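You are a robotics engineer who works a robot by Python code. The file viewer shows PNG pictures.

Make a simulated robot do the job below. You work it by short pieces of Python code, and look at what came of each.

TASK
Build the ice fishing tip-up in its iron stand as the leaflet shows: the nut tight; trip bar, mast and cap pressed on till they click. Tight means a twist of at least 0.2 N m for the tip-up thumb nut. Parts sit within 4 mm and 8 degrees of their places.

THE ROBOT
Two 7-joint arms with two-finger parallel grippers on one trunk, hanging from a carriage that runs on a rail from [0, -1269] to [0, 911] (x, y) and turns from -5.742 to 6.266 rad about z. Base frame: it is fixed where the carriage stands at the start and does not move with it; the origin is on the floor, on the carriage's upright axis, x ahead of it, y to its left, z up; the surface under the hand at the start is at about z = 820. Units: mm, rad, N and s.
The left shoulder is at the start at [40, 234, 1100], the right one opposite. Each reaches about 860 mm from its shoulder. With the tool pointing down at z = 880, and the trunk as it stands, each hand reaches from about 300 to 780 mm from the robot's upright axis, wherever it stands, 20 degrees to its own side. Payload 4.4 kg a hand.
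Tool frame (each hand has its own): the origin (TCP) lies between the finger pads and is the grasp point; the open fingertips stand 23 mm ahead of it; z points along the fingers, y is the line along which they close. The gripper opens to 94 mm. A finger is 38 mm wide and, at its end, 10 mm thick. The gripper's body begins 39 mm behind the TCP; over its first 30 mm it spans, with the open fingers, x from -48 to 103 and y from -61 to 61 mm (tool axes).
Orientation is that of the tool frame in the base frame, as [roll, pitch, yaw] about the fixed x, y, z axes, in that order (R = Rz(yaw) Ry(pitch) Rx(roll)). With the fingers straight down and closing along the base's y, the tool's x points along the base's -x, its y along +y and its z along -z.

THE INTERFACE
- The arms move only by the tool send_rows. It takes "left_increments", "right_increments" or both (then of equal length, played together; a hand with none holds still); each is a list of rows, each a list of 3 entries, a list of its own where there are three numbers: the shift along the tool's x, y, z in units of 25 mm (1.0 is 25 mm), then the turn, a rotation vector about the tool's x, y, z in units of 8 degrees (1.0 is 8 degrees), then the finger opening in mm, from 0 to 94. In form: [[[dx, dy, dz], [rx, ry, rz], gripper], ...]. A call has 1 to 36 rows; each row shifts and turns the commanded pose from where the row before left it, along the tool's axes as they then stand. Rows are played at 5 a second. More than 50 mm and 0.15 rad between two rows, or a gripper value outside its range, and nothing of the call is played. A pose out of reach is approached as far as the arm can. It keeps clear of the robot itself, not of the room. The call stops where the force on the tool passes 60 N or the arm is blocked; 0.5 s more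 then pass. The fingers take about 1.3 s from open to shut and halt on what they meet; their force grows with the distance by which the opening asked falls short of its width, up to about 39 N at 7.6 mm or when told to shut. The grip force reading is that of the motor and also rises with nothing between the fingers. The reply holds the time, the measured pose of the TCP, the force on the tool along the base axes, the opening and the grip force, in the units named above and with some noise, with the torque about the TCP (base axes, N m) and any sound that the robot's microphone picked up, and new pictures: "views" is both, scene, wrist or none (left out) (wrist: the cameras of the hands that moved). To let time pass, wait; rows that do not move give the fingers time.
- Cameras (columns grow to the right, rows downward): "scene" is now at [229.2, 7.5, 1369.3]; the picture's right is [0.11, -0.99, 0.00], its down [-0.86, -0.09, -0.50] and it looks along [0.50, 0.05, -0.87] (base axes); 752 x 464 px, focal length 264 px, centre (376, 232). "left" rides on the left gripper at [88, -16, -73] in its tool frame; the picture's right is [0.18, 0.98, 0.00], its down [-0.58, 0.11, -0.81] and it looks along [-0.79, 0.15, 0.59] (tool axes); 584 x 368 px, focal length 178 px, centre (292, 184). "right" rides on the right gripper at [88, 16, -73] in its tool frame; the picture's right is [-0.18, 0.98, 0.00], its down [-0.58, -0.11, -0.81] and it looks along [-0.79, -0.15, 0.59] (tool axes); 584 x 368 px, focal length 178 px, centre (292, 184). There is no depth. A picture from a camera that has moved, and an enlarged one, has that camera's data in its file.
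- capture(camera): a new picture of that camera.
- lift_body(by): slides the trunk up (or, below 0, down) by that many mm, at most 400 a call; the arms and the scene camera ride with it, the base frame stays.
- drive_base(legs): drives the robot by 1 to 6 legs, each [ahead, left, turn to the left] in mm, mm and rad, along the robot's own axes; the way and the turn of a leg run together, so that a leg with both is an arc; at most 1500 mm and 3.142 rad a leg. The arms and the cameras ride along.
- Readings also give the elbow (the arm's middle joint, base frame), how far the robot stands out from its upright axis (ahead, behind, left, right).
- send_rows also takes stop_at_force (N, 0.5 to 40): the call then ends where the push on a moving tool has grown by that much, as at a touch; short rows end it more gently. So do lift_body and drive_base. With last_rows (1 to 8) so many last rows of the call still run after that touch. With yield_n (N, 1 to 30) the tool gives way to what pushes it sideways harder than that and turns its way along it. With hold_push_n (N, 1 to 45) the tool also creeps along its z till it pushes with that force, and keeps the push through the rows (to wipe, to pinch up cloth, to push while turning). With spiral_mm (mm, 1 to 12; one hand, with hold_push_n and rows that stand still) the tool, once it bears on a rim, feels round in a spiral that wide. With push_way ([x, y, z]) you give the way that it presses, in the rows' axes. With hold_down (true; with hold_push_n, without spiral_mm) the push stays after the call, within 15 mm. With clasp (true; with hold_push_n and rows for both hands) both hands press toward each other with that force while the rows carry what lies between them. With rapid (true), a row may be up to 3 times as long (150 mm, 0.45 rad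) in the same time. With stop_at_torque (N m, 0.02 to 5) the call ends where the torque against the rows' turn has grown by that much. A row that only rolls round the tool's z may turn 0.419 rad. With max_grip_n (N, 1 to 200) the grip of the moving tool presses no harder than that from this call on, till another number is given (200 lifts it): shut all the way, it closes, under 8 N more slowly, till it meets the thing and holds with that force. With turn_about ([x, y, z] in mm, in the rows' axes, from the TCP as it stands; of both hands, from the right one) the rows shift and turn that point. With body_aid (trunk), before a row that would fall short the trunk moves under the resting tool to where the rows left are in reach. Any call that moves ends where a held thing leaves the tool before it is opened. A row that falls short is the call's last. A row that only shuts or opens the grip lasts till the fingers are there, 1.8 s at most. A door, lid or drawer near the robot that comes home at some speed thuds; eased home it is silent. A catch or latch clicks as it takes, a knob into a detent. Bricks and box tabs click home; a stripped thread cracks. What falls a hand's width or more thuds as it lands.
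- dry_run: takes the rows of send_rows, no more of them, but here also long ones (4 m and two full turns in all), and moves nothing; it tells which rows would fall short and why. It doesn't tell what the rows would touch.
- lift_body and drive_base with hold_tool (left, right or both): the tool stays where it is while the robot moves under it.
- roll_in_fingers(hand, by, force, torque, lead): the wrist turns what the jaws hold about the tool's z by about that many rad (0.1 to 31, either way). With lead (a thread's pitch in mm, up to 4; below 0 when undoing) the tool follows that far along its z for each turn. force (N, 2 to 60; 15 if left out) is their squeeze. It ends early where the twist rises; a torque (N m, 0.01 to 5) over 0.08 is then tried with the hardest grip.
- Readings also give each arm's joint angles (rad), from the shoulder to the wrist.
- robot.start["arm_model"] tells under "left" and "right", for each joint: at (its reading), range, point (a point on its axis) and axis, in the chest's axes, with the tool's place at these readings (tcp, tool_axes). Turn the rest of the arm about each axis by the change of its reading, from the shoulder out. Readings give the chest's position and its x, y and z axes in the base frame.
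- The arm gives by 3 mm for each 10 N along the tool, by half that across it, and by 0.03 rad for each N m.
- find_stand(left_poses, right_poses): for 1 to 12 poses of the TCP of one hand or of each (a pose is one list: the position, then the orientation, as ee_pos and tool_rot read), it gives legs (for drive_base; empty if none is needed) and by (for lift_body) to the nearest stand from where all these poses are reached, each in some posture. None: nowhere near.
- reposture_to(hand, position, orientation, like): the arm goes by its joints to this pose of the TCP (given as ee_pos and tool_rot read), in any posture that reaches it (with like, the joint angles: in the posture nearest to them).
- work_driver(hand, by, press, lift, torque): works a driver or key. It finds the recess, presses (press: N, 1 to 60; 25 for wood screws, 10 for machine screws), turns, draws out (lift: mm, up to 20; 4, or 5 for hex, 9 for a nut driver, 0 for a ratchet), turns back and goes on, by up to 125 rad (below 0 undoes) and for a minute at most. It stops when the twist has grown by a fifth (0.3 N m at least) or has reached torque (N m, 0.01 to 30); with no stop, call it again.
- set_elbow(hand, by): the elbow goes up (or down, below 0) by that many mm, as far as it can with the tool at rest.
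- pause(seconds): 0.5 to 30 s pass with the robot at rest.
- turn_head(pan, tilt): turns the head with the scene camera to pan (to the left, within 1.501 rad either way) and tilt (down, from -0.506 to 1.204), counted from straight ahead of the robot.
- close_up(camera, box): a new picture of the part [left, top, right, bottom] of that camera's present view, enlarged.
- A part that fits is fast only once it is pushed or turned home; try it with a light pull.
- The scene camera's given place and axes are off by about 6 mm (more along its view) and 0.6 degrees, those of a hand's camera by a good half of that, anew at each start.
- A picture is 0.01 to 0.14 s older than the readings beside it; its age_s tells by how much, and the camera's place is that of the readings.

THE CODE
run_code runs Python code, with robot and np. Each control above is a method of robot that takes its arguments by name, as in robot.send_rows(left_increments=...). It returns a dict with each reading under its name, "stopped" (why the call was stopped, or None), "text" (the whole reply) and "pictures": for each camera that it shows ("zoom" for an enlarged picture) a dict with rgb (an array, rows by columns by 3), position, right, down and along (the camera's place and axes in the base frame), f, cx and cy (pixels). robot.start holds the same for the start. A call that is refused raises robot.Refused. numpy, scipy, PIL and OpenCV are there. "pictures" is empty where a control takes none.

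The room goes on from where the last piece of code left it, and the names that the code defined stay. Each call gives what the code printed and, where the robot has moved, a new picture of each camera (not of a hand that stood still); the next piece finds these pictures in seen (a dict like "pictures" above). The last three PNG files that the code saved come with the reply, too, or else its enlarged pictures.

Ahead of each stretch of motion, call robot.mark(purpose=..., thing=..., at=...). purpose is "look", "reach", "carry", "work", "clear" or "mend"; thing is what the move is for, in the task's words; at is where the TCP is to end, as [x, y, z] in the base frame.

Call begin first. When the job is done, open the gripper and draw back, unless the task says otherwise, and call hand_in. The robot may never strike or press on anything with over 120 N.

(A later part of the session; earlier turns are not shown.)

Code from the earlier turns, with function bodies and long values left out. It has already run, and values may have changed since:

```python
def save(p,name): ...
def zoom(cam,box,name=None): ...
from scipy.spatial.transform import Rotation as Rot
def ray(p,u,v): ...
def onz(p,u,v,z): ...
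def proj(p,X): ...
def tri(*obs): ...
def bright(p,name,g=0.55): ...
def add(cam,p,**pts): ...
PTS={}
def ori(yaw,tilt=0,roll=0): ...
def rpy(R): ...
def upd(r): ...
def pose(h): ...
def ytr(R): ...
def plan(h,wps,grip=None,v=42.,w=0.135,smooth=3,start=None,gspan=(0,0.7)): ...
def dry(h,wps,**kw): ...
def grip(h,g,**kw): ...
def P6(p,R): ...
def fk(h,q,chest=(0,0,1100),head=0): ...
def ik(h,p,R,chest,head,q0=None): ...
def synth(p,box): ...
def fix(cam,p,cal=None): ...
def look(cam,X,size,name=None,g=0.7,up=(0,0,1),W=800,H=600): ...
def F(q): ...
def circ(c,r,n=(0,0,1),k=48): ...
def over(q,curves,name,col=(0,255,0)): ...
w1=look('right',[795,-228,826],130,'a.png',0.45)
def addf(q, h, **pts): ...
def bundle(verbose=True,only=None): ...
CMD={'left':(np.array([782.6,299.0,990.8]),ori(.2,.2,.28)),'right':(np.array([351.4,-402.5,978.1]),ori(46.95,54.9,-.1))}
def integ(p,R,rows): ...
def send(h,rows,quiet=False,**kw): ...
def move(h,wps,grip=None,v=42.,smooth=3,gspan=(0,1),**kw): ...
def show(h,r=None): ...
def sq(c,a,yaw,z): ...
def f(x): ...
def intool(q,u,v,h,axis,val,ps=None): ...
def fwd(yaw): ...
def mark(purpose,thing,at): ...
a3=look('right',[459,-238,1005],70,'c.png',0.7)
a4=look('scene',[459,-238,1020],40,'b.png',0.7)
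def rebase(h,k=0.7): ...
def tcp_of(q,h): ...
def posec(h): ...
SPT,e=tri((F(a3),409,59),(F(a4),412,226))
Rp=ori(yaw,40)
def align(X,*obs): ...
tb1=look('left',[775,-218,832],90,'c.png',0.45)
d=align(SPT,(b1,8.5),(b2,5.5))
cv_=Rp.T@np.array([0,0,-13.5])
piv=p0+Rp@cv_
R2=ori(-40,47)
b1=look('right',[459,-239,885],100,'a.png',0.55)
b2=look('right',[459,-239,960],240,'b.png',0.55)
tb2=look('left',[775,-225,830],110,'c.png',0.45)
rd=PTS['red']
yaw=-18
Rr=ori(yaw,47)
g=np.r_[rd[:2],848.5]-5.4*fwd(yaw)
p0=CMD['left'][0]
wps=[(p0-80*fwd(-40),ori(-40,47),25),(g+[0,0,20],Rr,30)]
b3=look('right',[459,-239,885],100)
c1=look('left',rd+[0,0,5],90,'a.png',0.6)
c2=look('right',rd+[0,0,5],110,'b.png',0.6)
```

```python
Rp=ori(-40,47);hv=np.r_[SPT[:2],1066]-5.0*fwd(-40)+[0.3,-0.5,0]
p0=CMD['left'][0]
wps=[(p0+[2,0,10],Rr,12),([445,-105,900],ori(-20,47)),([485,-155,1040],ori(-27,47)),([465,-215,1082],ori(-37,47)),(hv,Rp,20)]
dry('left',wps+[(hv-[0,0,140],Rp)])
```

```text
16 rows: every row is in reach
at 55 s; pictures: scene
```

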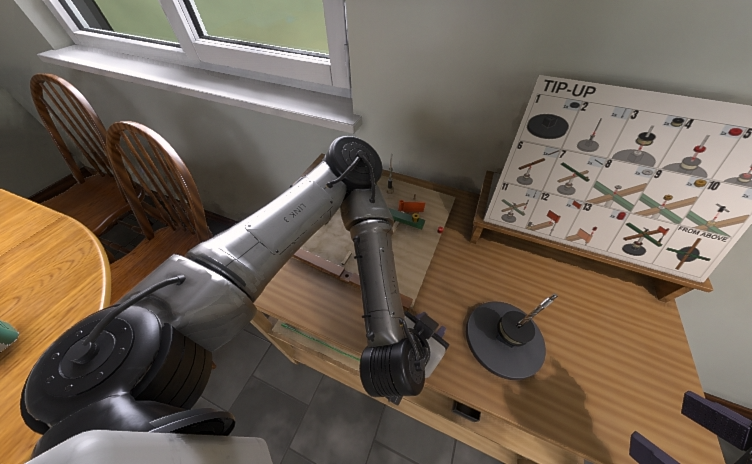

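```python
mark('carry','red disc',np.r_[hv[:2],928])
r=move('left',wps,smooth=2)
b1=look('right',SPT+[0,0,8],60,'a.png',0.55)
b2=look('left',SPT+[0,0,8],60,'b.png',0.55)
```

```text
left t 57.6 pos [ 455.1 -237.  1064.3] ytr [-40.2   46.64   0.03] F [-0.5, 0.7, -0.1] M [0.01, 0.0, -0.01] w 33.2 gf 13.9 q [ 1.95  0.52 -1.76  2.13  1.03 -1.37  1.61] stopped None
   meas-cmd [-0.82  0.09 -1.7 ] [ 0.25  0.26 -0.17]
at 58 s; pictures: scene, left, a.png, b.png
```

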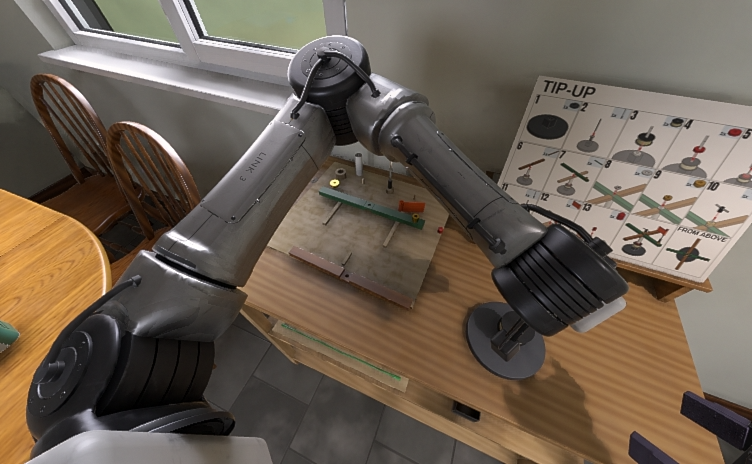

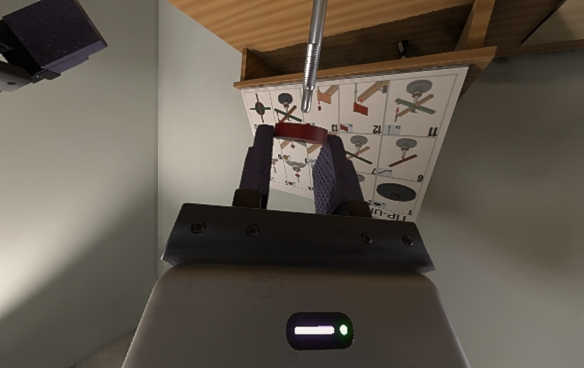

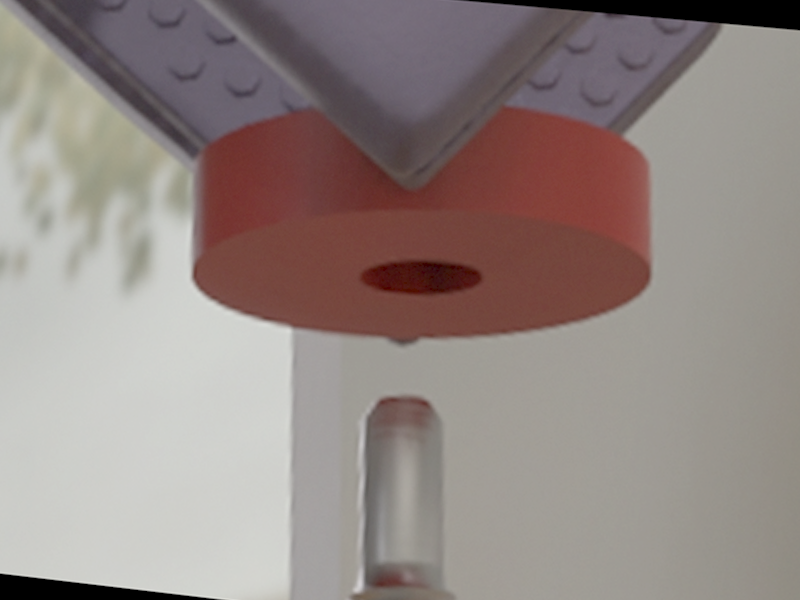

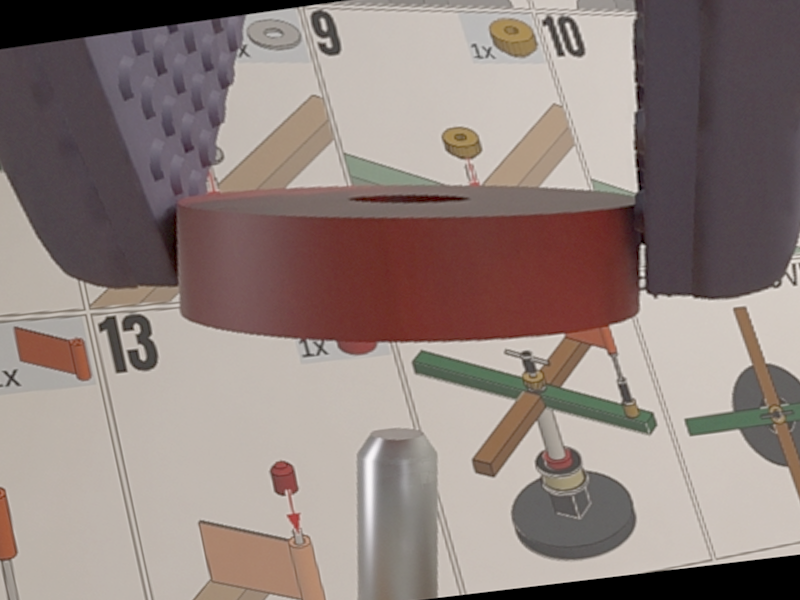

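```python
d=align(SPT,(b1,-18),(b2,-11.5));print(d)
p0=CMD['left'][0]+d;cv_=Rp.T@(np.array([0,0,-27.5])+5.4*fwd(-40));piv=p0+Rp@cv_;R2=ori(-40,50)
wps=[(p0-[0,0,4],Rp),(p0-[0,0,50],Rp),(piv-[0,0,85]-R2@cv_,R2),(piv-[0,0,142]-R2@cv_,R2)]
r=move('left',wps,v=5.2,smooth=1,stop_at_force=4)
b1=look('right',[459,-239,900],90,'a.png',0.55)
b2=look('left',[459,-239,900],90,'b.png',0.55)
```

```text
[-0.59  1.37  0.  ]
left t 64.3 pos [ 453.3 -234.   924.9] ytr [-39.97  49.39  -0.26] F [0.3, -0.1, 0.4] M [0.02, 0.0, 0.01] w 33.2 gf 14.3 q [ 1.7   0.49 -1.94  2.16  0.61 -1.36  1.82] stopped stopped in row 29 (left hand): the force on the tool changed by as much as was asked; the commanded pose now lies on the row's line, as far along as the tool got
  > stopped in row 29 (left hand): the force on the tool changed by as much as was asked; the commanded pose now lies on the row's line, as far along as the tool got
   meas-cmd [0. 0. 0.] [0. 0. 0.]
at 64 s; pictures: scene, left, a.png, b.png
```

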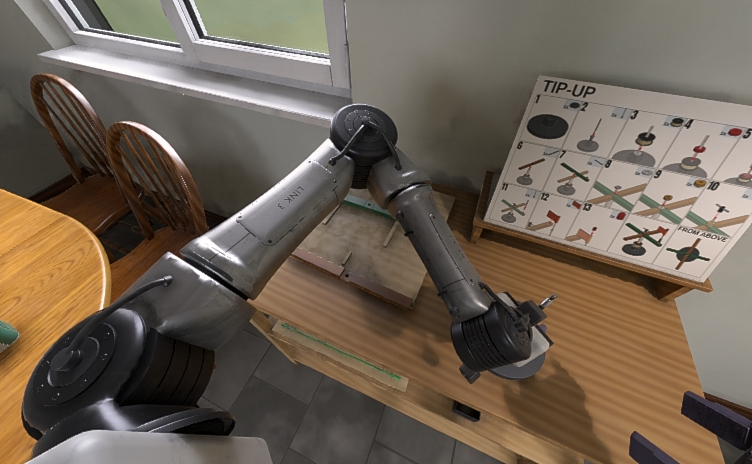

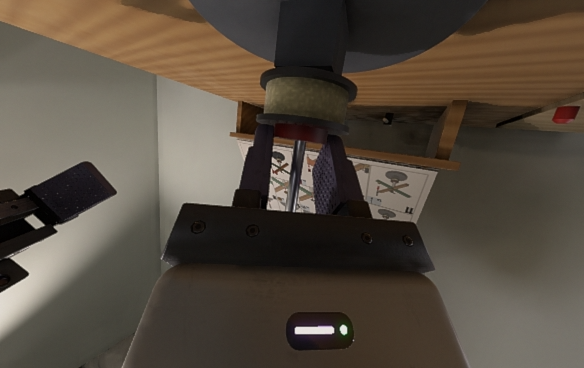

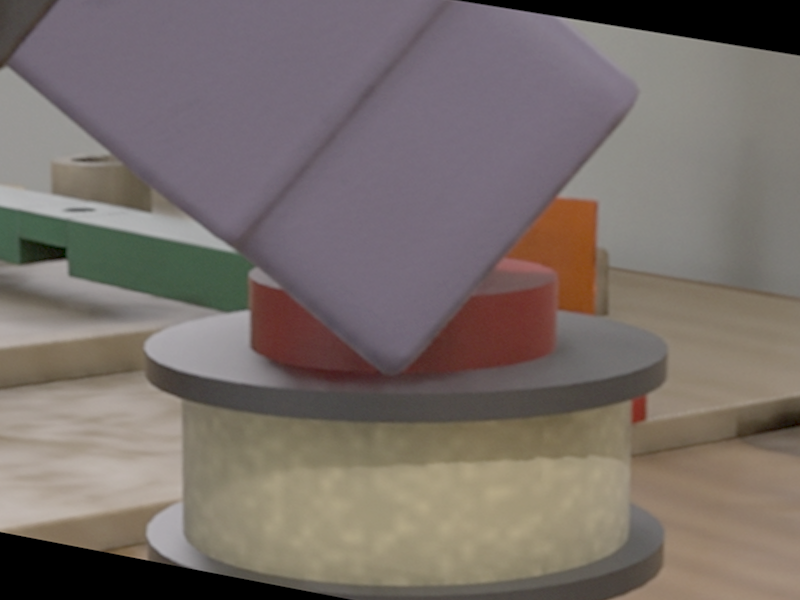

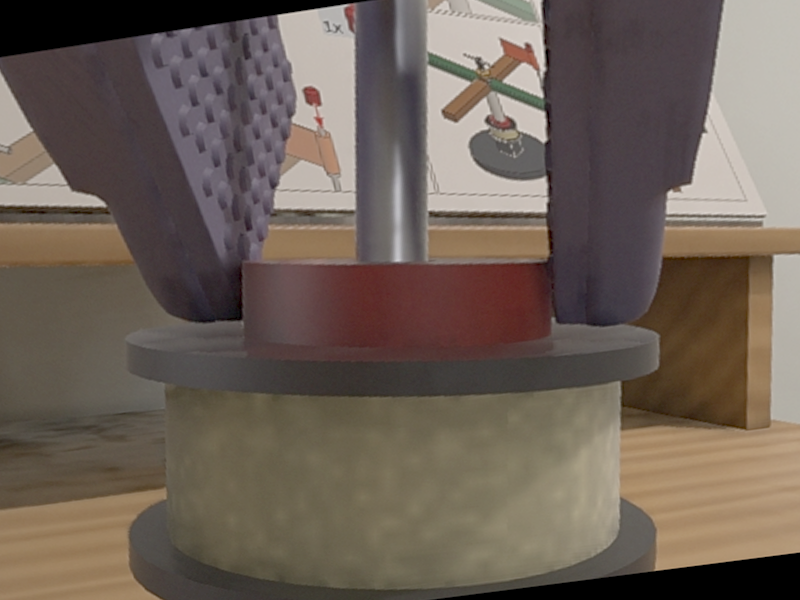

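```python
def dry(h,wps,**kw):
    rows,path=plan(h,wps,start=CMD[h],**kw)
    if len(rows)>36: rows,path=plan(h,[(a[0],a[1]) for a in wps],v=80,w=0.26,smooth=1,start=CMD[h])
    t=robot.dry_run(**{h+'_increments':rows})['text']; print(len(rows),'rows:',t); return 'every row is in reach' in t
tu=PTS['tube'];Rt=ori(10,40);g=np.r_[tu[:2],898]-4*fwd(10);pre=g-45*fwd(10)+[0,0,22]
p0=CMD['left'][0]
wps=[(p0-55*fwd(-40)+[0,0,10],ori(-40,49),25),([470,-110,980],ori(-28,44)),([600,20,990],ori(-10,40)),([690,205,965],ori(7,40)),(pre,Rt,35)]
if dry('left',wps+[(g,Rt)]):
    mark('clear','red disc',wps[0][0]);grip('left',50,quiet=True)
    mark('reach','white tube',g);r=move('left',wps,smooth=2)
    c1=look('left',tu-[0,0,20],150,'a.png',0.6)
    c2=look('scene',tu+[-20,0,25],260,'b.png',0.6)
    c3=look('right',[459,-239,900],90,'c.png',0.55)
```

```text
22 rows: every row is in reach
left t 69.4 pos [770.8 242.1 922.2] ytr [10.12 40.11 -0.09] F [0.3, 0.0, 1.1] M [-0.03, 0.01, 0.0] w 50.1 gf 0.0 q [ 1.76  1.48 -1.94  1.71  0.9  -1.08  1.24] stopped None
   meas-cmd [-0.17  0.84  2.2 ] [-0.05 -0.12  0.06]
at 69 s; pictures: scene, left, a.png, b.png, c.png
```

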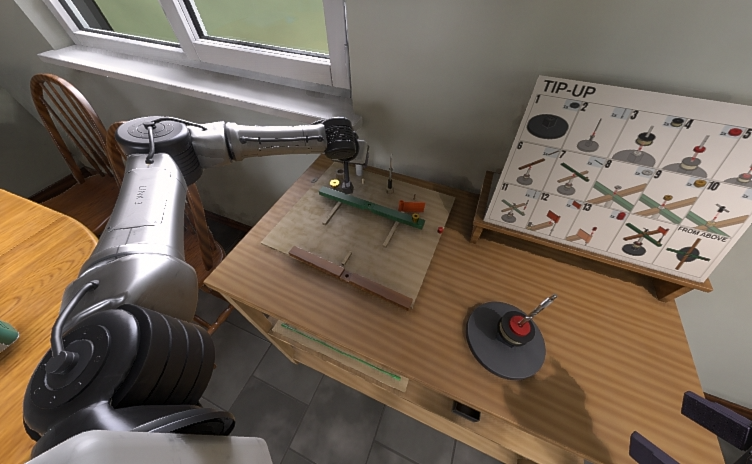

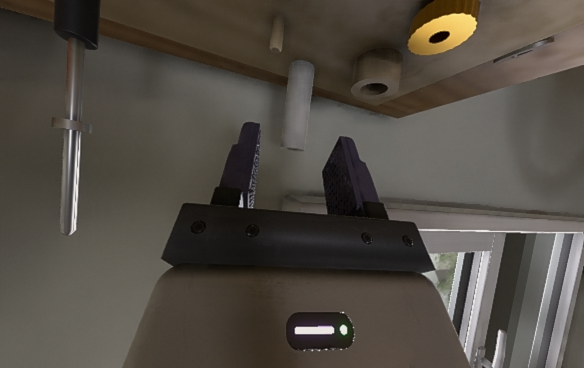

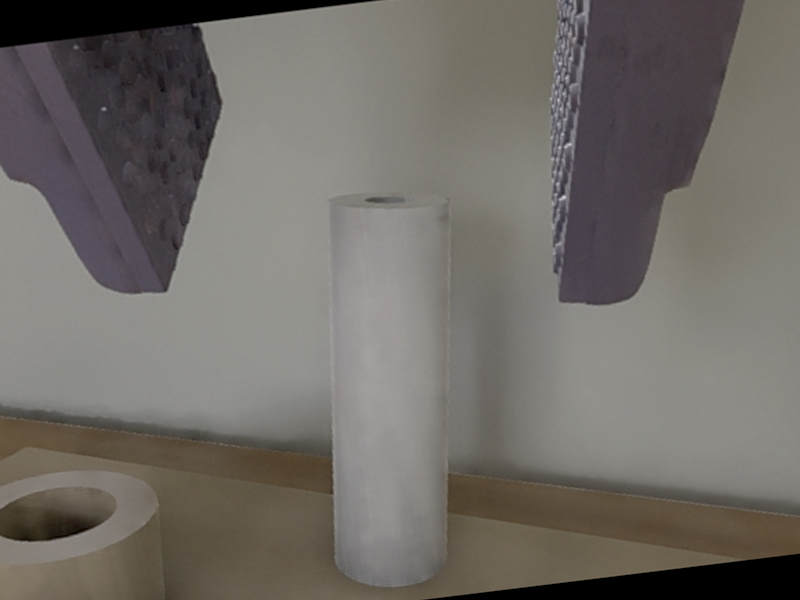

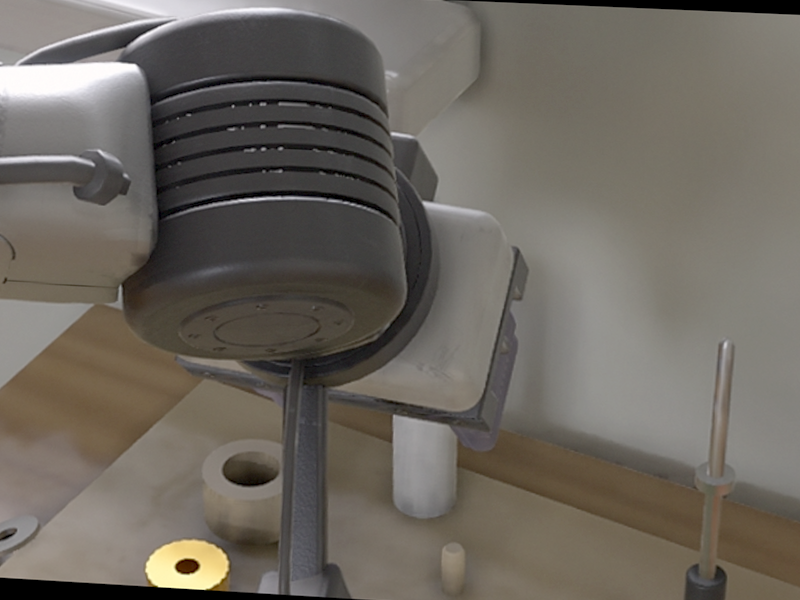

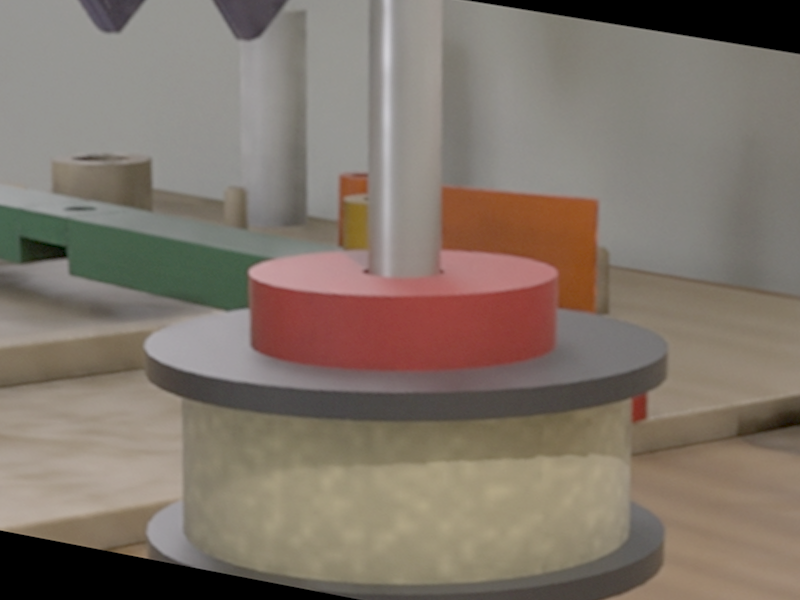

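```python
add('left',c1,tube=(389,200))
d1=look('left',PTS['washer'],55,'a.png',0.55)
d2=look('left',PTS['nut']-[0,0,5],55,'b.png',0.7)
d3=look('left',[775,129,915],170,'c.png',0.55)
```

```text
at 69 s; pictures: a.png, b.png, c.png
```

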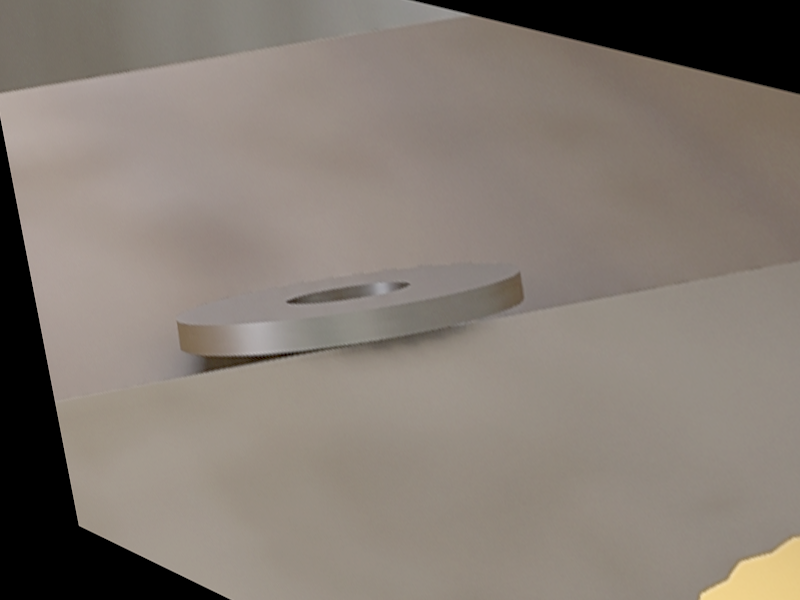

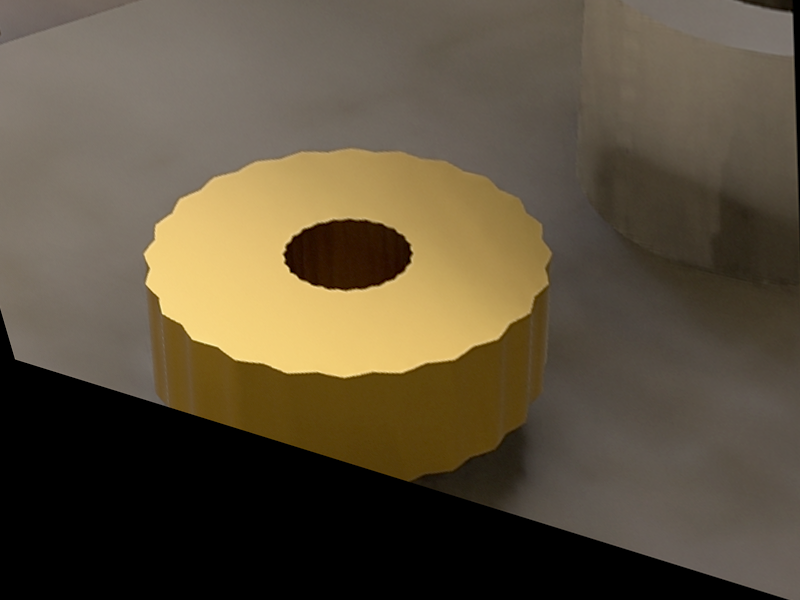

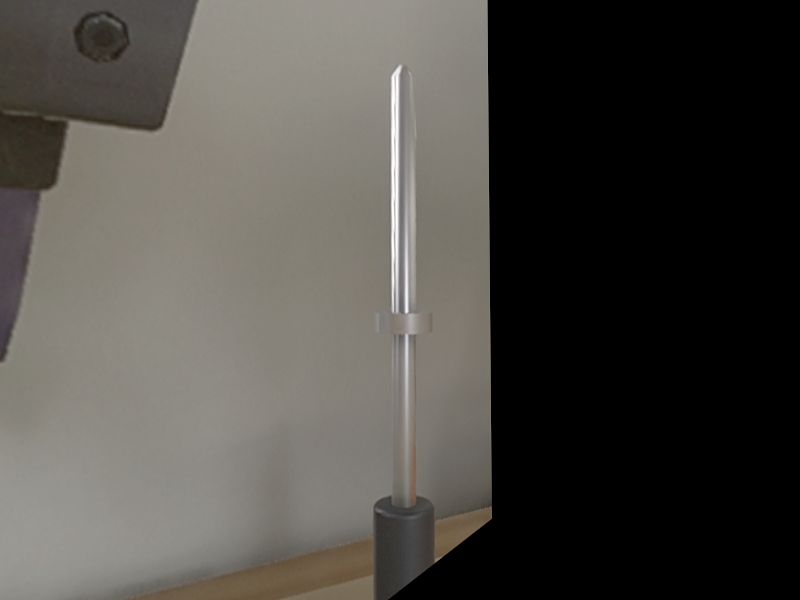

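```python
add('left',d1,washer=(349,293));add('left',d2,nut=(348,254));add('left',d3,mtop=(402,66))
bundle(only=['tube','washer','nut','mtop','tb_top','tb_near','legL2','stand','bhole','be1','be2','red'])
SPT,e=tri((F(a3),409,59),(F(a4),412,226));print('spindle top',SPT,e)
print(posec('left')[0],pose('left')[0],CMD['left'][0])
def rebase(h,k=0.7):
    p,R=pose(h);p=(p+posec(h)[0])/2;c,Rc=CMD[h]
    CMD[h]=(c+k*(p-c),Rot.from_rotvec(k*Rot.from_matrix(R@Rc.T).as_rotvec()).as_matrix()@Rc)
rebase('left')
tu=PTS['tube'];g=np.r_[tu[:2],tu[2]-2]-4*fwd(10)
mark('reach','white tube',g)
r=move('left',[(g,Rt)],v=20,smooth=2)
r=grip('left',0,max_grip_n=20)
c1=look('left',tu-[0,0,20],130,'a.png',0.6)
```

```text
scene [3.43 1.88 0.15] [0.26 0.14 0.32] sd [0.72 1.01 0.48]
left [-2.55 -1.48 -0.19] [-0.23 -0.21  0.13] sd [0.21 0.54 0.43]
right [ 2.37 -2.65  2.15] [-0.   -0.04 -0.01] sd [0.73 1.17 0.69]
finger [18.41  1.15 23.99] [0.2 0.3 0.2 0.6 1.2 0.4]
be1 [436.43 -41.48 842.27] sd [0.73 0.79 1.37] res [0.3 0.8]
be2 [459.54 -43.23 842.15] sd [0.78 0.8  1.38] res [0.1 0.4]
bhole [459.98 117.06 834.5 ] sd [0.8  0.84 1.33] res [0.5 0.5 0.1]
legL2 [ 681.15 -147.04  820.35] sd [0.85 0.54 0.89] res [1.2 1.1 1.1 0.5 3.  1.9]
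mtop [774.55 129.37 961.79] sd [0.51 0.38 0.58] res [0.4 0.3 1.6 1.4 0.5 0.2 1.  0.1]
nut [732.66 295.93 840.82] sd [0.7  0.58 0.78] res [0.7 0.3 0.8 0.5 1.  1.  2.3 0.7]
red [408.53 -90.87 827.28] sd [0.49 0.28 0.49] res [0.9 0.5 0.5 0.5 1.5 0.1 1.1]
stand [ 458.55 -238.86  865.04] sd [0.56 0.49 0.78] res [0.4 0.5 0.2 0.1 0.2]
tb_near [ 741.34 -232.66  838.66] sd [1.22 0.52 0.65] res [1.4 2.8 1.2 0.9 0.8]
tb_top [ 769.56 -229.64  842.75] sd [1.87 0.62 0.67] res [0.9 0.8 0.9]
tube [818.41 250.96 897.52] sd [0.63 0.42 0.54] res [0.5 0.9 0.8 0.4 0.5 1.1 0.6]
washer [733.23 370.67 825.5 ] sd [0.62 0.62 0.76] res [0.8 0.5 0.2 0.5 0.2 1.9 0.6]
spindle top [ 458.62 -239.01 1025.2 ] [0.24 0.24]
[770.09 241.03 921.21] [770.8 242.1 922.2] [770.97 241.26 920.  ]
left t 70.7 pos [814.8 248.7 896. ] ytr [10.   40.11 -0.09] F [-1.0, -0.3, -0.1] M [-0.02, 0.0, -0.01] w 50.1 gf 0.0 q [ 1.78  1.37 -2.06  1.5   0.96 -0.92  1.2 ] stopped None
   meas-cmd [ 0.33 -1.57  0.48] [-0.05 -0.12 -0.06]
left t 72.7 pos [814.4 251.2 896.8] ytr [10.   40.11 -0.09] F [0.1, -0.4, -0.6] M [0.01, -0.02, 0.03] w 21.4 gf 18.0 q [ 1.78  1.38 -2.06  1.5   0.96 -0.92  1.2 ] stopped None
  > left_mean force: [0.05, 0.03, 0.15]
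  > right_mean force: [0.0, 0.05, -0.03]
   meas-cmd [-0.07  0.93  1.28] [-0.05 -0.12 -0.06]
at 73 s; pictures: scene, left, a.png
```

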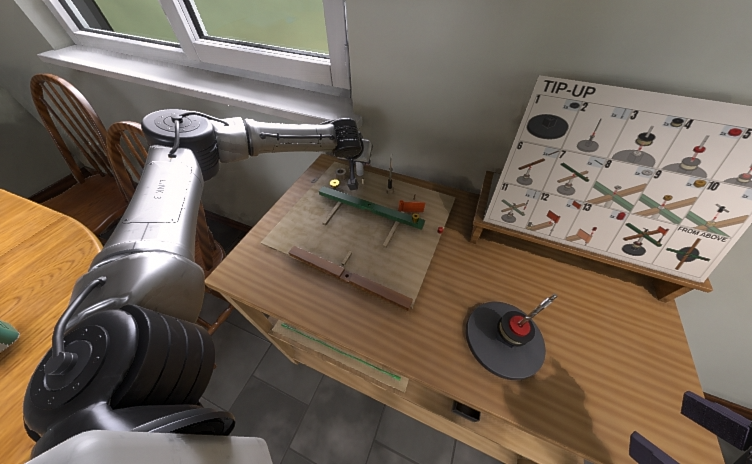

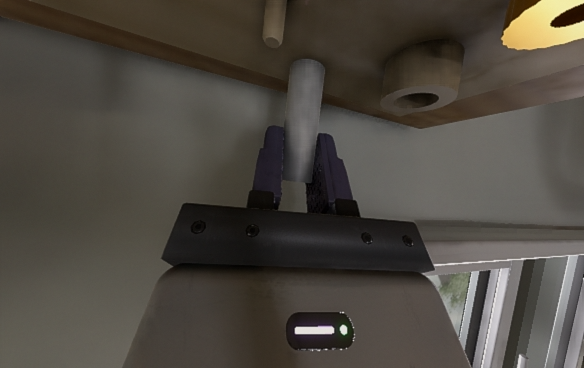

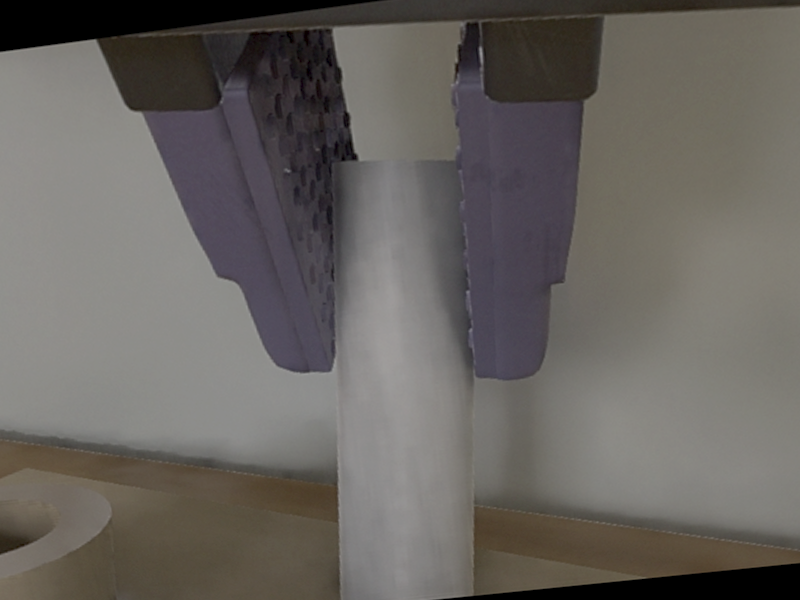

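```python
Rp=ori(-40,40);hv=np.r_[SPT[:2],1103]-4.0*fwd(-40)
p0=CMD['left'][0]
wps=[(p0+[0,0,32],Rt,16),([745,238,965],ori(8,40)),([650,120,1070],ori(-10,40)),([490,-195,1120],ori(-36,40)),(hv,Rp,22)]
if dry('left',wps+[(hv-[0,0,135],Rp)]):
    mark('carry','white tube',np.r_[hv[:2],972]);r=move('left',wps,smooth=2)
    b1=look('right',SPT+[0,0,25],110,'a.png',0.55)
    b2=look('left',SPT+[0,0,25],130,'b.png',0.55)
```

```text
26 rows: every row is in reach
left t 77.5 pos [ 454.4 -236.9 1102.9] ytr [-39.91  40.11  -0.21] F [0.6, -0.1, -0.6] M [-0.03, -0.03, 0.02] w 21.4 gf 17.7 q [ 2.02  0.52 -1.72  2.05  1.26 -1.37  1.49] stopped None
   meas-cmd [-1.16 -0.46 -0.1 ] [-0.19  0.02 -0.04]
at 77 s; pictures: scene, left, a.png, b.png
```

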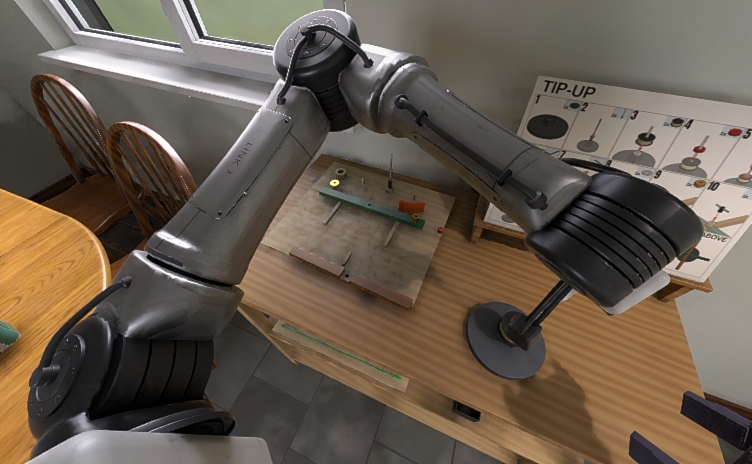

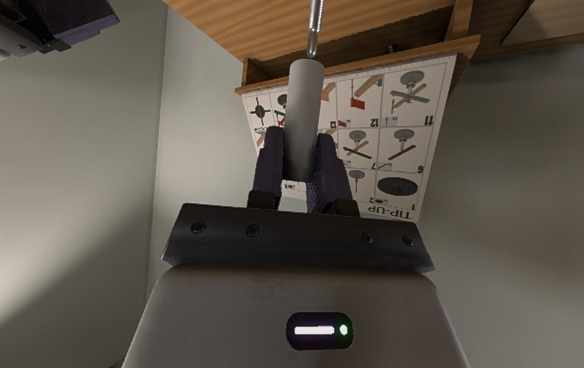

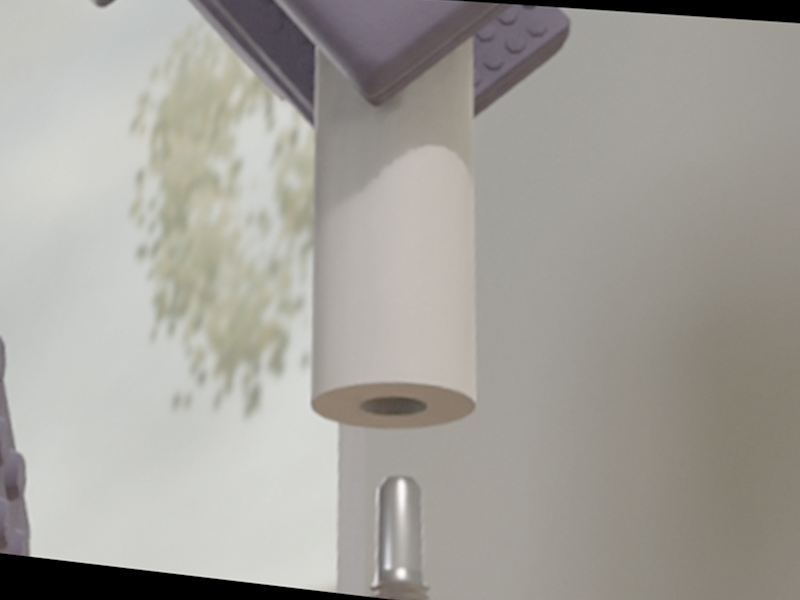

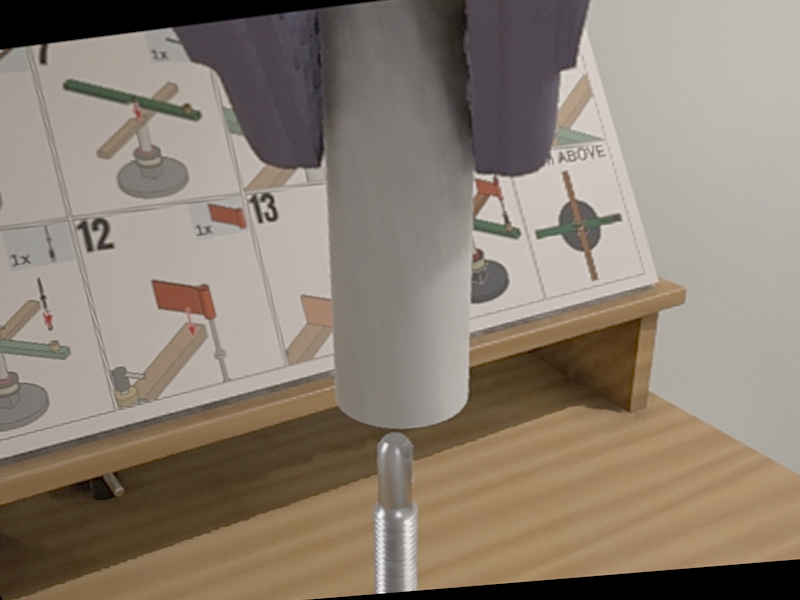

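```python
d=align(SPT,(b1,6.5),(b2,-7.5));print(d)
def about(p,R,piv,rv):
    Q=Rot.from_rotvec(np.radians(rv)).as_matrix();return piv+Q@(p-piv),Q@R
p0,R2=about(CMD['left'][0]+d,Rp,np.r_[SPT[:2],1035],0.6*fwd(-40))
r=move('left',[(p0-[0,0,4],R2),(p0-[0,0,134],R2)],v=5.2,smooth=1,stop_at_force=6)
b1=look('right',[459,-239,915],90,'a.png',0.55)
b2=look('right',[459,-239,980],180,'b.png',0.55)
```

```text
[1.61 0.56 0.  ]
left t 83.8 pos [ 456.6 -237.9  971.1] ytr [-40.6   39.76   1.01] F [-0.7, 0.8, 0.9] M [-0.01, 0.02, 0.0] w 21.4 gf 17.4 q [ 1.82  0.49 -1.86  2.1   0.95 -1.32  1.66] stopped stopped in row 27 (left hand): the force on the tool changed by as much as was asked; the commanded pose now lies on the row's line, as far along as the tool got
  > stopped in row 27 (left hand): the force on the tool changed by as much as was asked; the commanded pose now lies on the row's line, as far along as the tool got
   meas-cmd [0. 0. 0.] [0. 0. 0.]
at 84 s; pictures: scene, left, a.png, b.png
```

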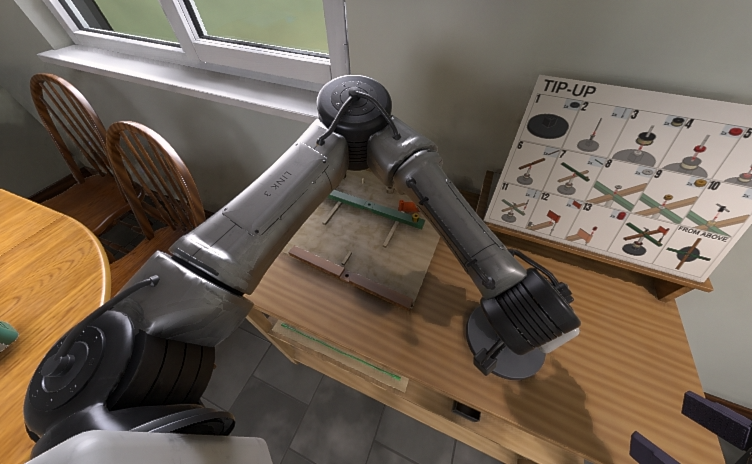

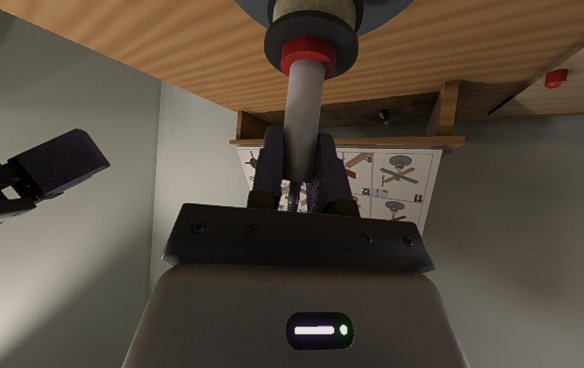

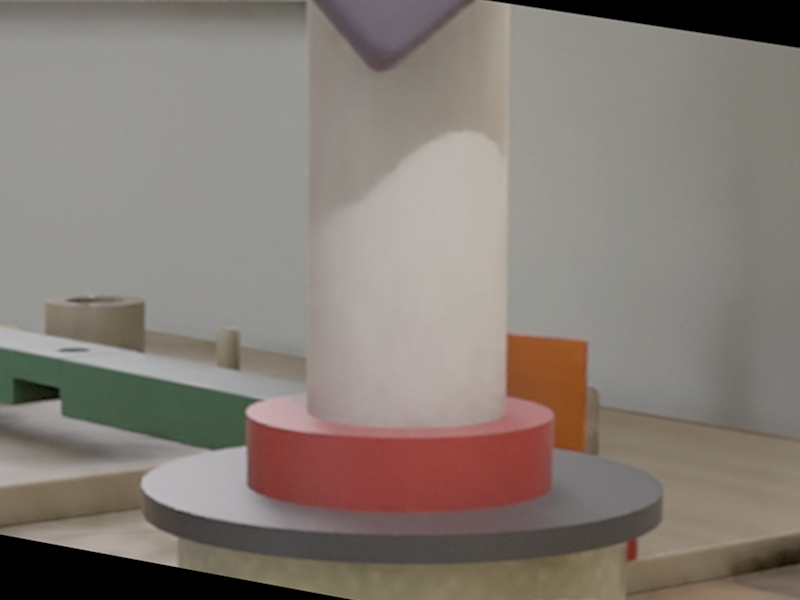

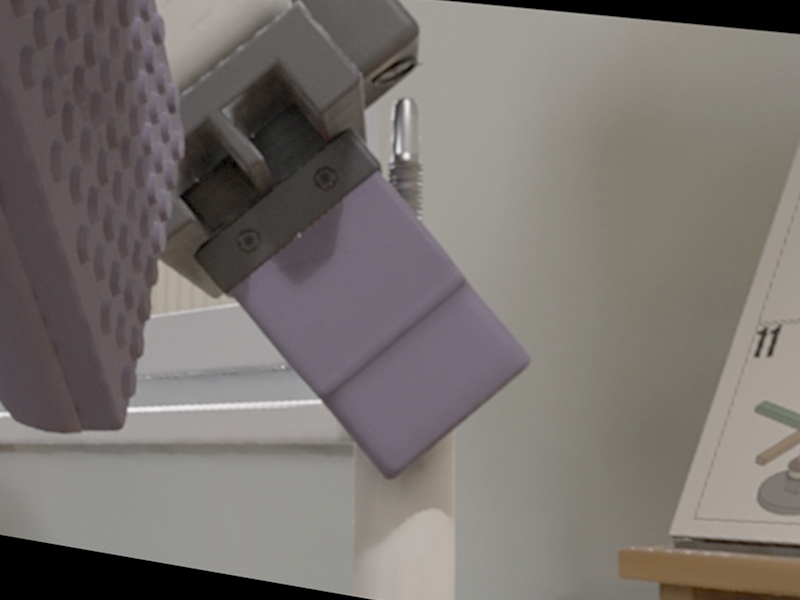

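```python
bh=PTS['bhole'];be=(PTS['be1']+PTS['be2'])/2;yb=np.degrees(np.arctan2(*(be-bh)[[1,0]]));print(yb,np.linalg.norm((be-bh)[:2]))
E=85.;g=np.r_[bh[:2],853]-E*fwd(yb);Rb=ori(yb)
p0=CMD['left'][0]
wps=[(p0-55*fwd(-40)+[0,0,3],ori(-40,40),25),([510,-20,960],ori(-62,22)),([495,170,910],ori(-88,4)),(g+[0,0,27],Rb,30)]
if dry('left',wps+[(g,Rb)]):
    mark('clear','white tube',wps[0][0]);grip('left',48,quiet=True,max_grip_n=200)
    mark('reach','brown rail',g);r=move('left',wps,smooth=2)
    c1=look('left',g+[0,-30,-12],150,'a.png',0.6)
    c2=look('scene',g+[0,-30,0],200,'b.png',0.6)
    c3=look('right',[459,-239,990],110,'c.png',0.55)
```

```text
-94.30283725968019 159.86330246023147
18 rows: every row is in reach
left t 88.3 pos [465.7 198.8 876.8] ytr [-94.4    0.23   0.32] F [0.0, -0.8, -0.2] M [0.0, 0.01, -0.03] w 48.3 gf 0.1 q [ 1.92  1.78 -2.1   2.42  1.38 -1.5  -0.38] stopped None
   meas-cmd [0. 0. 0.] [0. 0. 0.]
at 88 s; pictures: scene, left, a.png, b.png, c.png
```

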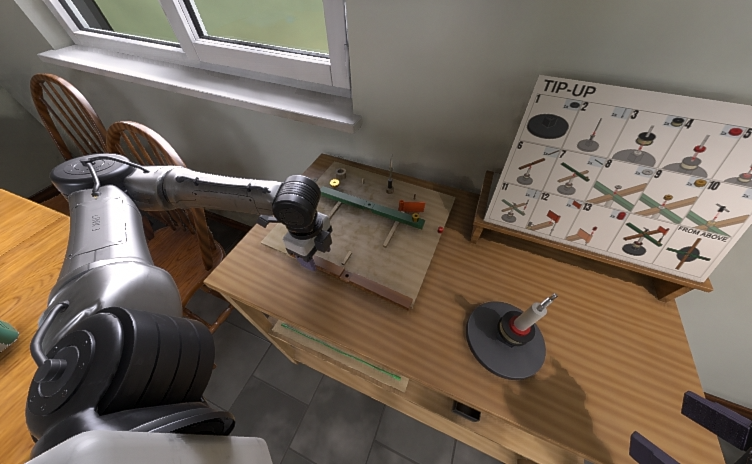

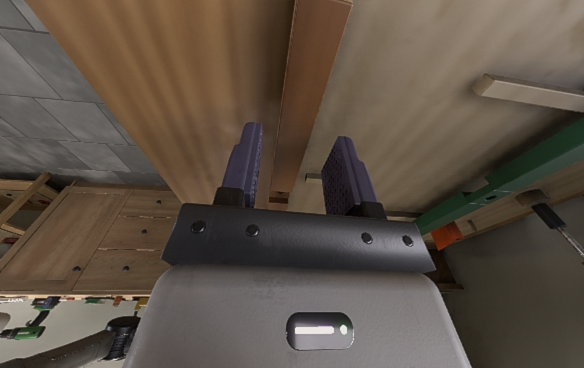

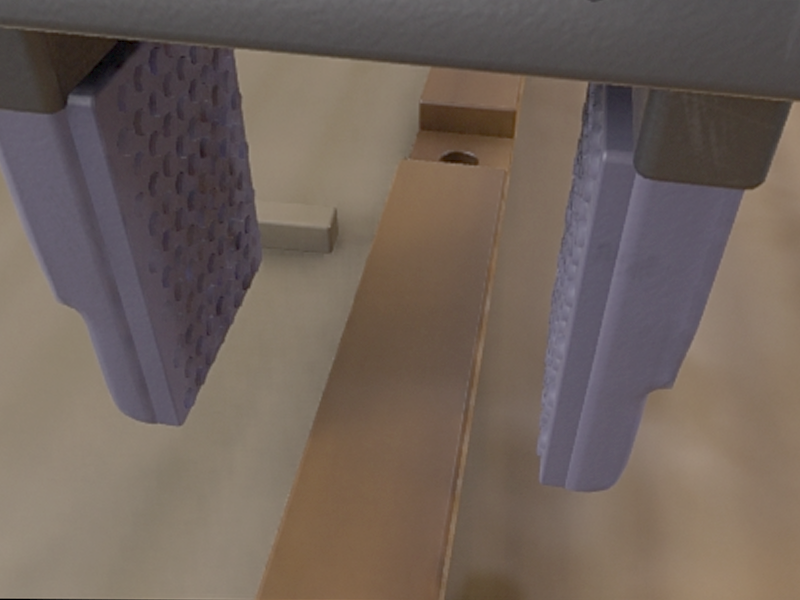

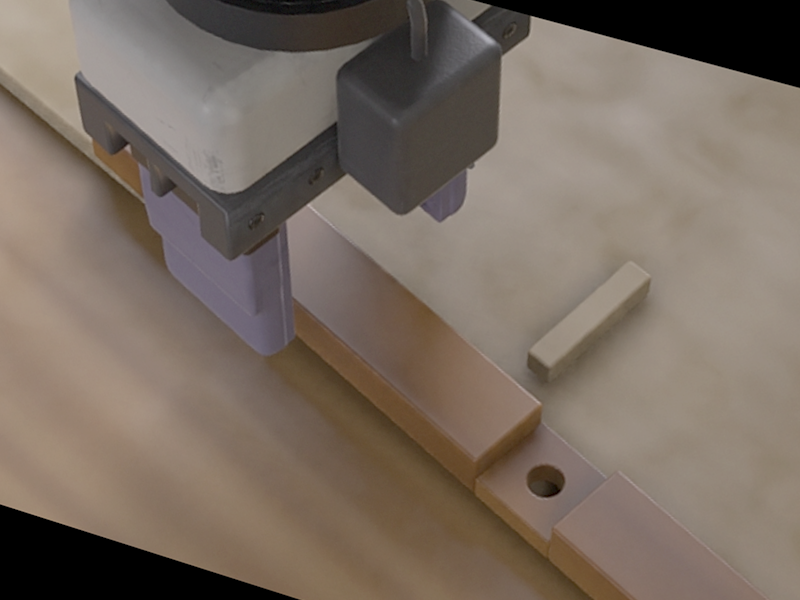

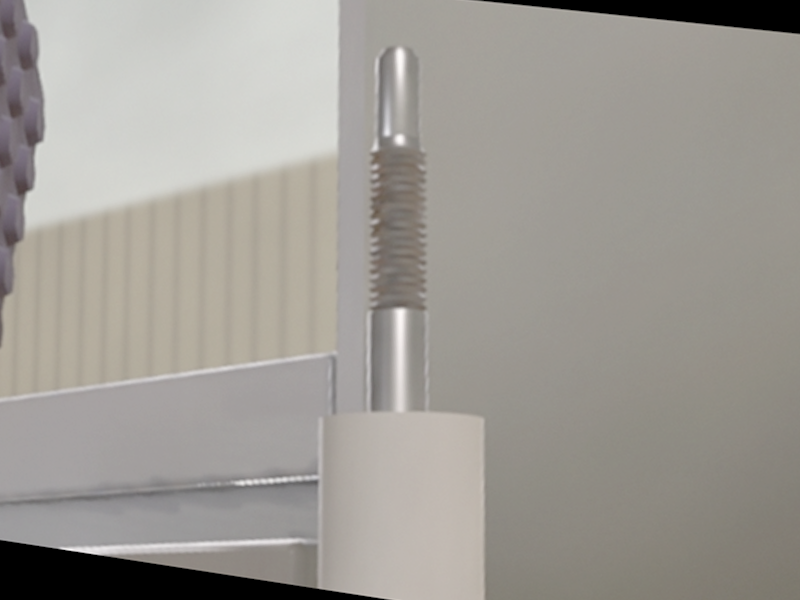

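```python
A=(onz(F(c1),258,599,842)+onz(F(c1),440,599,842))/2;B=(onz(F(c1),400,162,842)+onz(F(c1),505,169,842))/2
print(A,B,np.degrees(np.arctan2(*(B-A)[[1,0]])),np.linalg.norm(onz(F(c1),400,162,842)-onz(F(c1),505,169,842)))
print(tri((F(c1),459,159),(F(c2),546,481)),posec('left')[0])
rebase('left',1)
u=(B-A)/np.linalg.norm(B-A);g=A+u*((np.r_[g[:2],842]-A)@u);g[2]=853;print(g,CMD['left'][0])
r=move('left',[(g,Rb)],v=12,smooth=1.5,stop_at_force=5)
r=grip('left',0)
```

```text
[466.59 232.85 842.  ] [459.43 127.19 842.  ] -93.8803062505921 23.59241462326749
(array([458.41, 116.47, 836.92]), array([0.14, 0.14])) [465.78 199.38 878.04]
[464.5  201.95 853.  ] [465.74 199.09 877.42]
left t 89.7 pos [467.  203.3 852.7] ytr [-94.4    0.23   0.26] F [-0.8, 0.2, -0.3] M [0.02, 0.03, -0.01] w 48.3 gf 0.1 q [ 1.87  1.77 -2.15  2.4   1.32 -1.42 -0.38] stopped None
   meas-cmd [ 2.5   1.35 -0.3 ] [-0.25 -0.24 -0.1 ]
left t 90.7 pos [467.1 203.2 852.8] ytr [-94.23  -0.11   0.09] F [0.0, 0.6, 1.1] M [0.01, 0.01, 0.02] w 23.2 gf 38.7 q [ 1.87  1.77 -2.15  2.4   1.32 -1.43 -0.37] stopped None
  > left_mean force: [0.15, 0.25, 0.11]
  > right_mean force: [-0.01, -0.16, -0.09]
   meas-cmd [ 2.6   1.25 -0.2 ] [ 0.11 -0.1   0.07]
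at 91 s; pictures: scene, left
```

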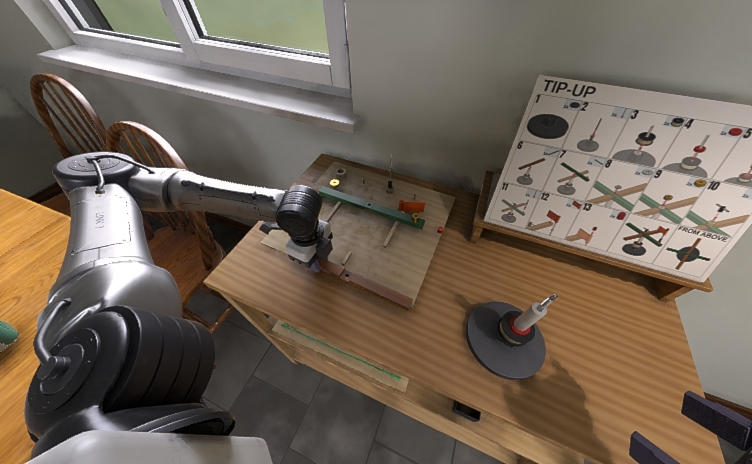

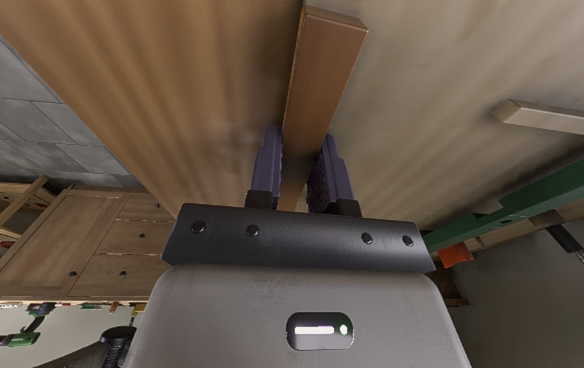

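```python
rebase('left');p0=CMD['left'][0]
H1=np.array([592,-153,0.]);H0=H1-185*fwd(-12)+[0,0,868]
wps=[(p0+[0,0,22],Rb,14),([452,50,878],ori(-55)),([412,-75,872],ori(-22)),(H0,ori(-12))]
rows,path=plan('left',wps,start=CMD['left'],smooth=2)
print(np.array([p+R@[-246,0,24.8] for p,R in path]).round())
if dry('left',wps+[(H1+[0,0,850],ori(-12)),([590,-240,850],ori(-90))]):
    mark('carry','brown rail, as a rake for the trip bar',H1+[0,0,850]);r=move('left',wps,smooth=2)
    c1=look('right',[700,-190,850],260,'a.png',0.55)
    c2=look('scene',[620,-160,850],300,'b.png',0.6)
```

```text
[[ 448.  -43.  831.]
 [ 449.  -44.  840.]
 [ 460.  -56.  848.]
 [ 485.  -79.  851.]
 [ 513. -103.  851.]
 [ 541. -122.  852.]
 [ 567. -138.  853.]
 [ 590. -151.  853.]
 [ 608. -159.  852.]
 [ 621. -164.  851.]
 [ 631. -167.  849.]
 [ 638. -168.  848.]
 [ 645. -167.  846.]
 [ 650. -166.  844.]
 [ 652. -166.  843.]]
30 rows: every row is in reach
left t 94.0 pos [ 411.5 -115.1  869.5] ytr [-11.84  -0.23  -0.26] F [0.0, 0.3, -0.8] M [0.01, 0.05, -0.01] w 23.2 gf 38.0 q [ 1.73  0.67 -1.98  2.18  1.5  -1.24  1.89] stopped None
   meas-cmd [ 0.46 -0.56  1.5 ] [-0.21  0.28  0.16]
at 94 s; pictures: scene, left, a.png, b.png
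```

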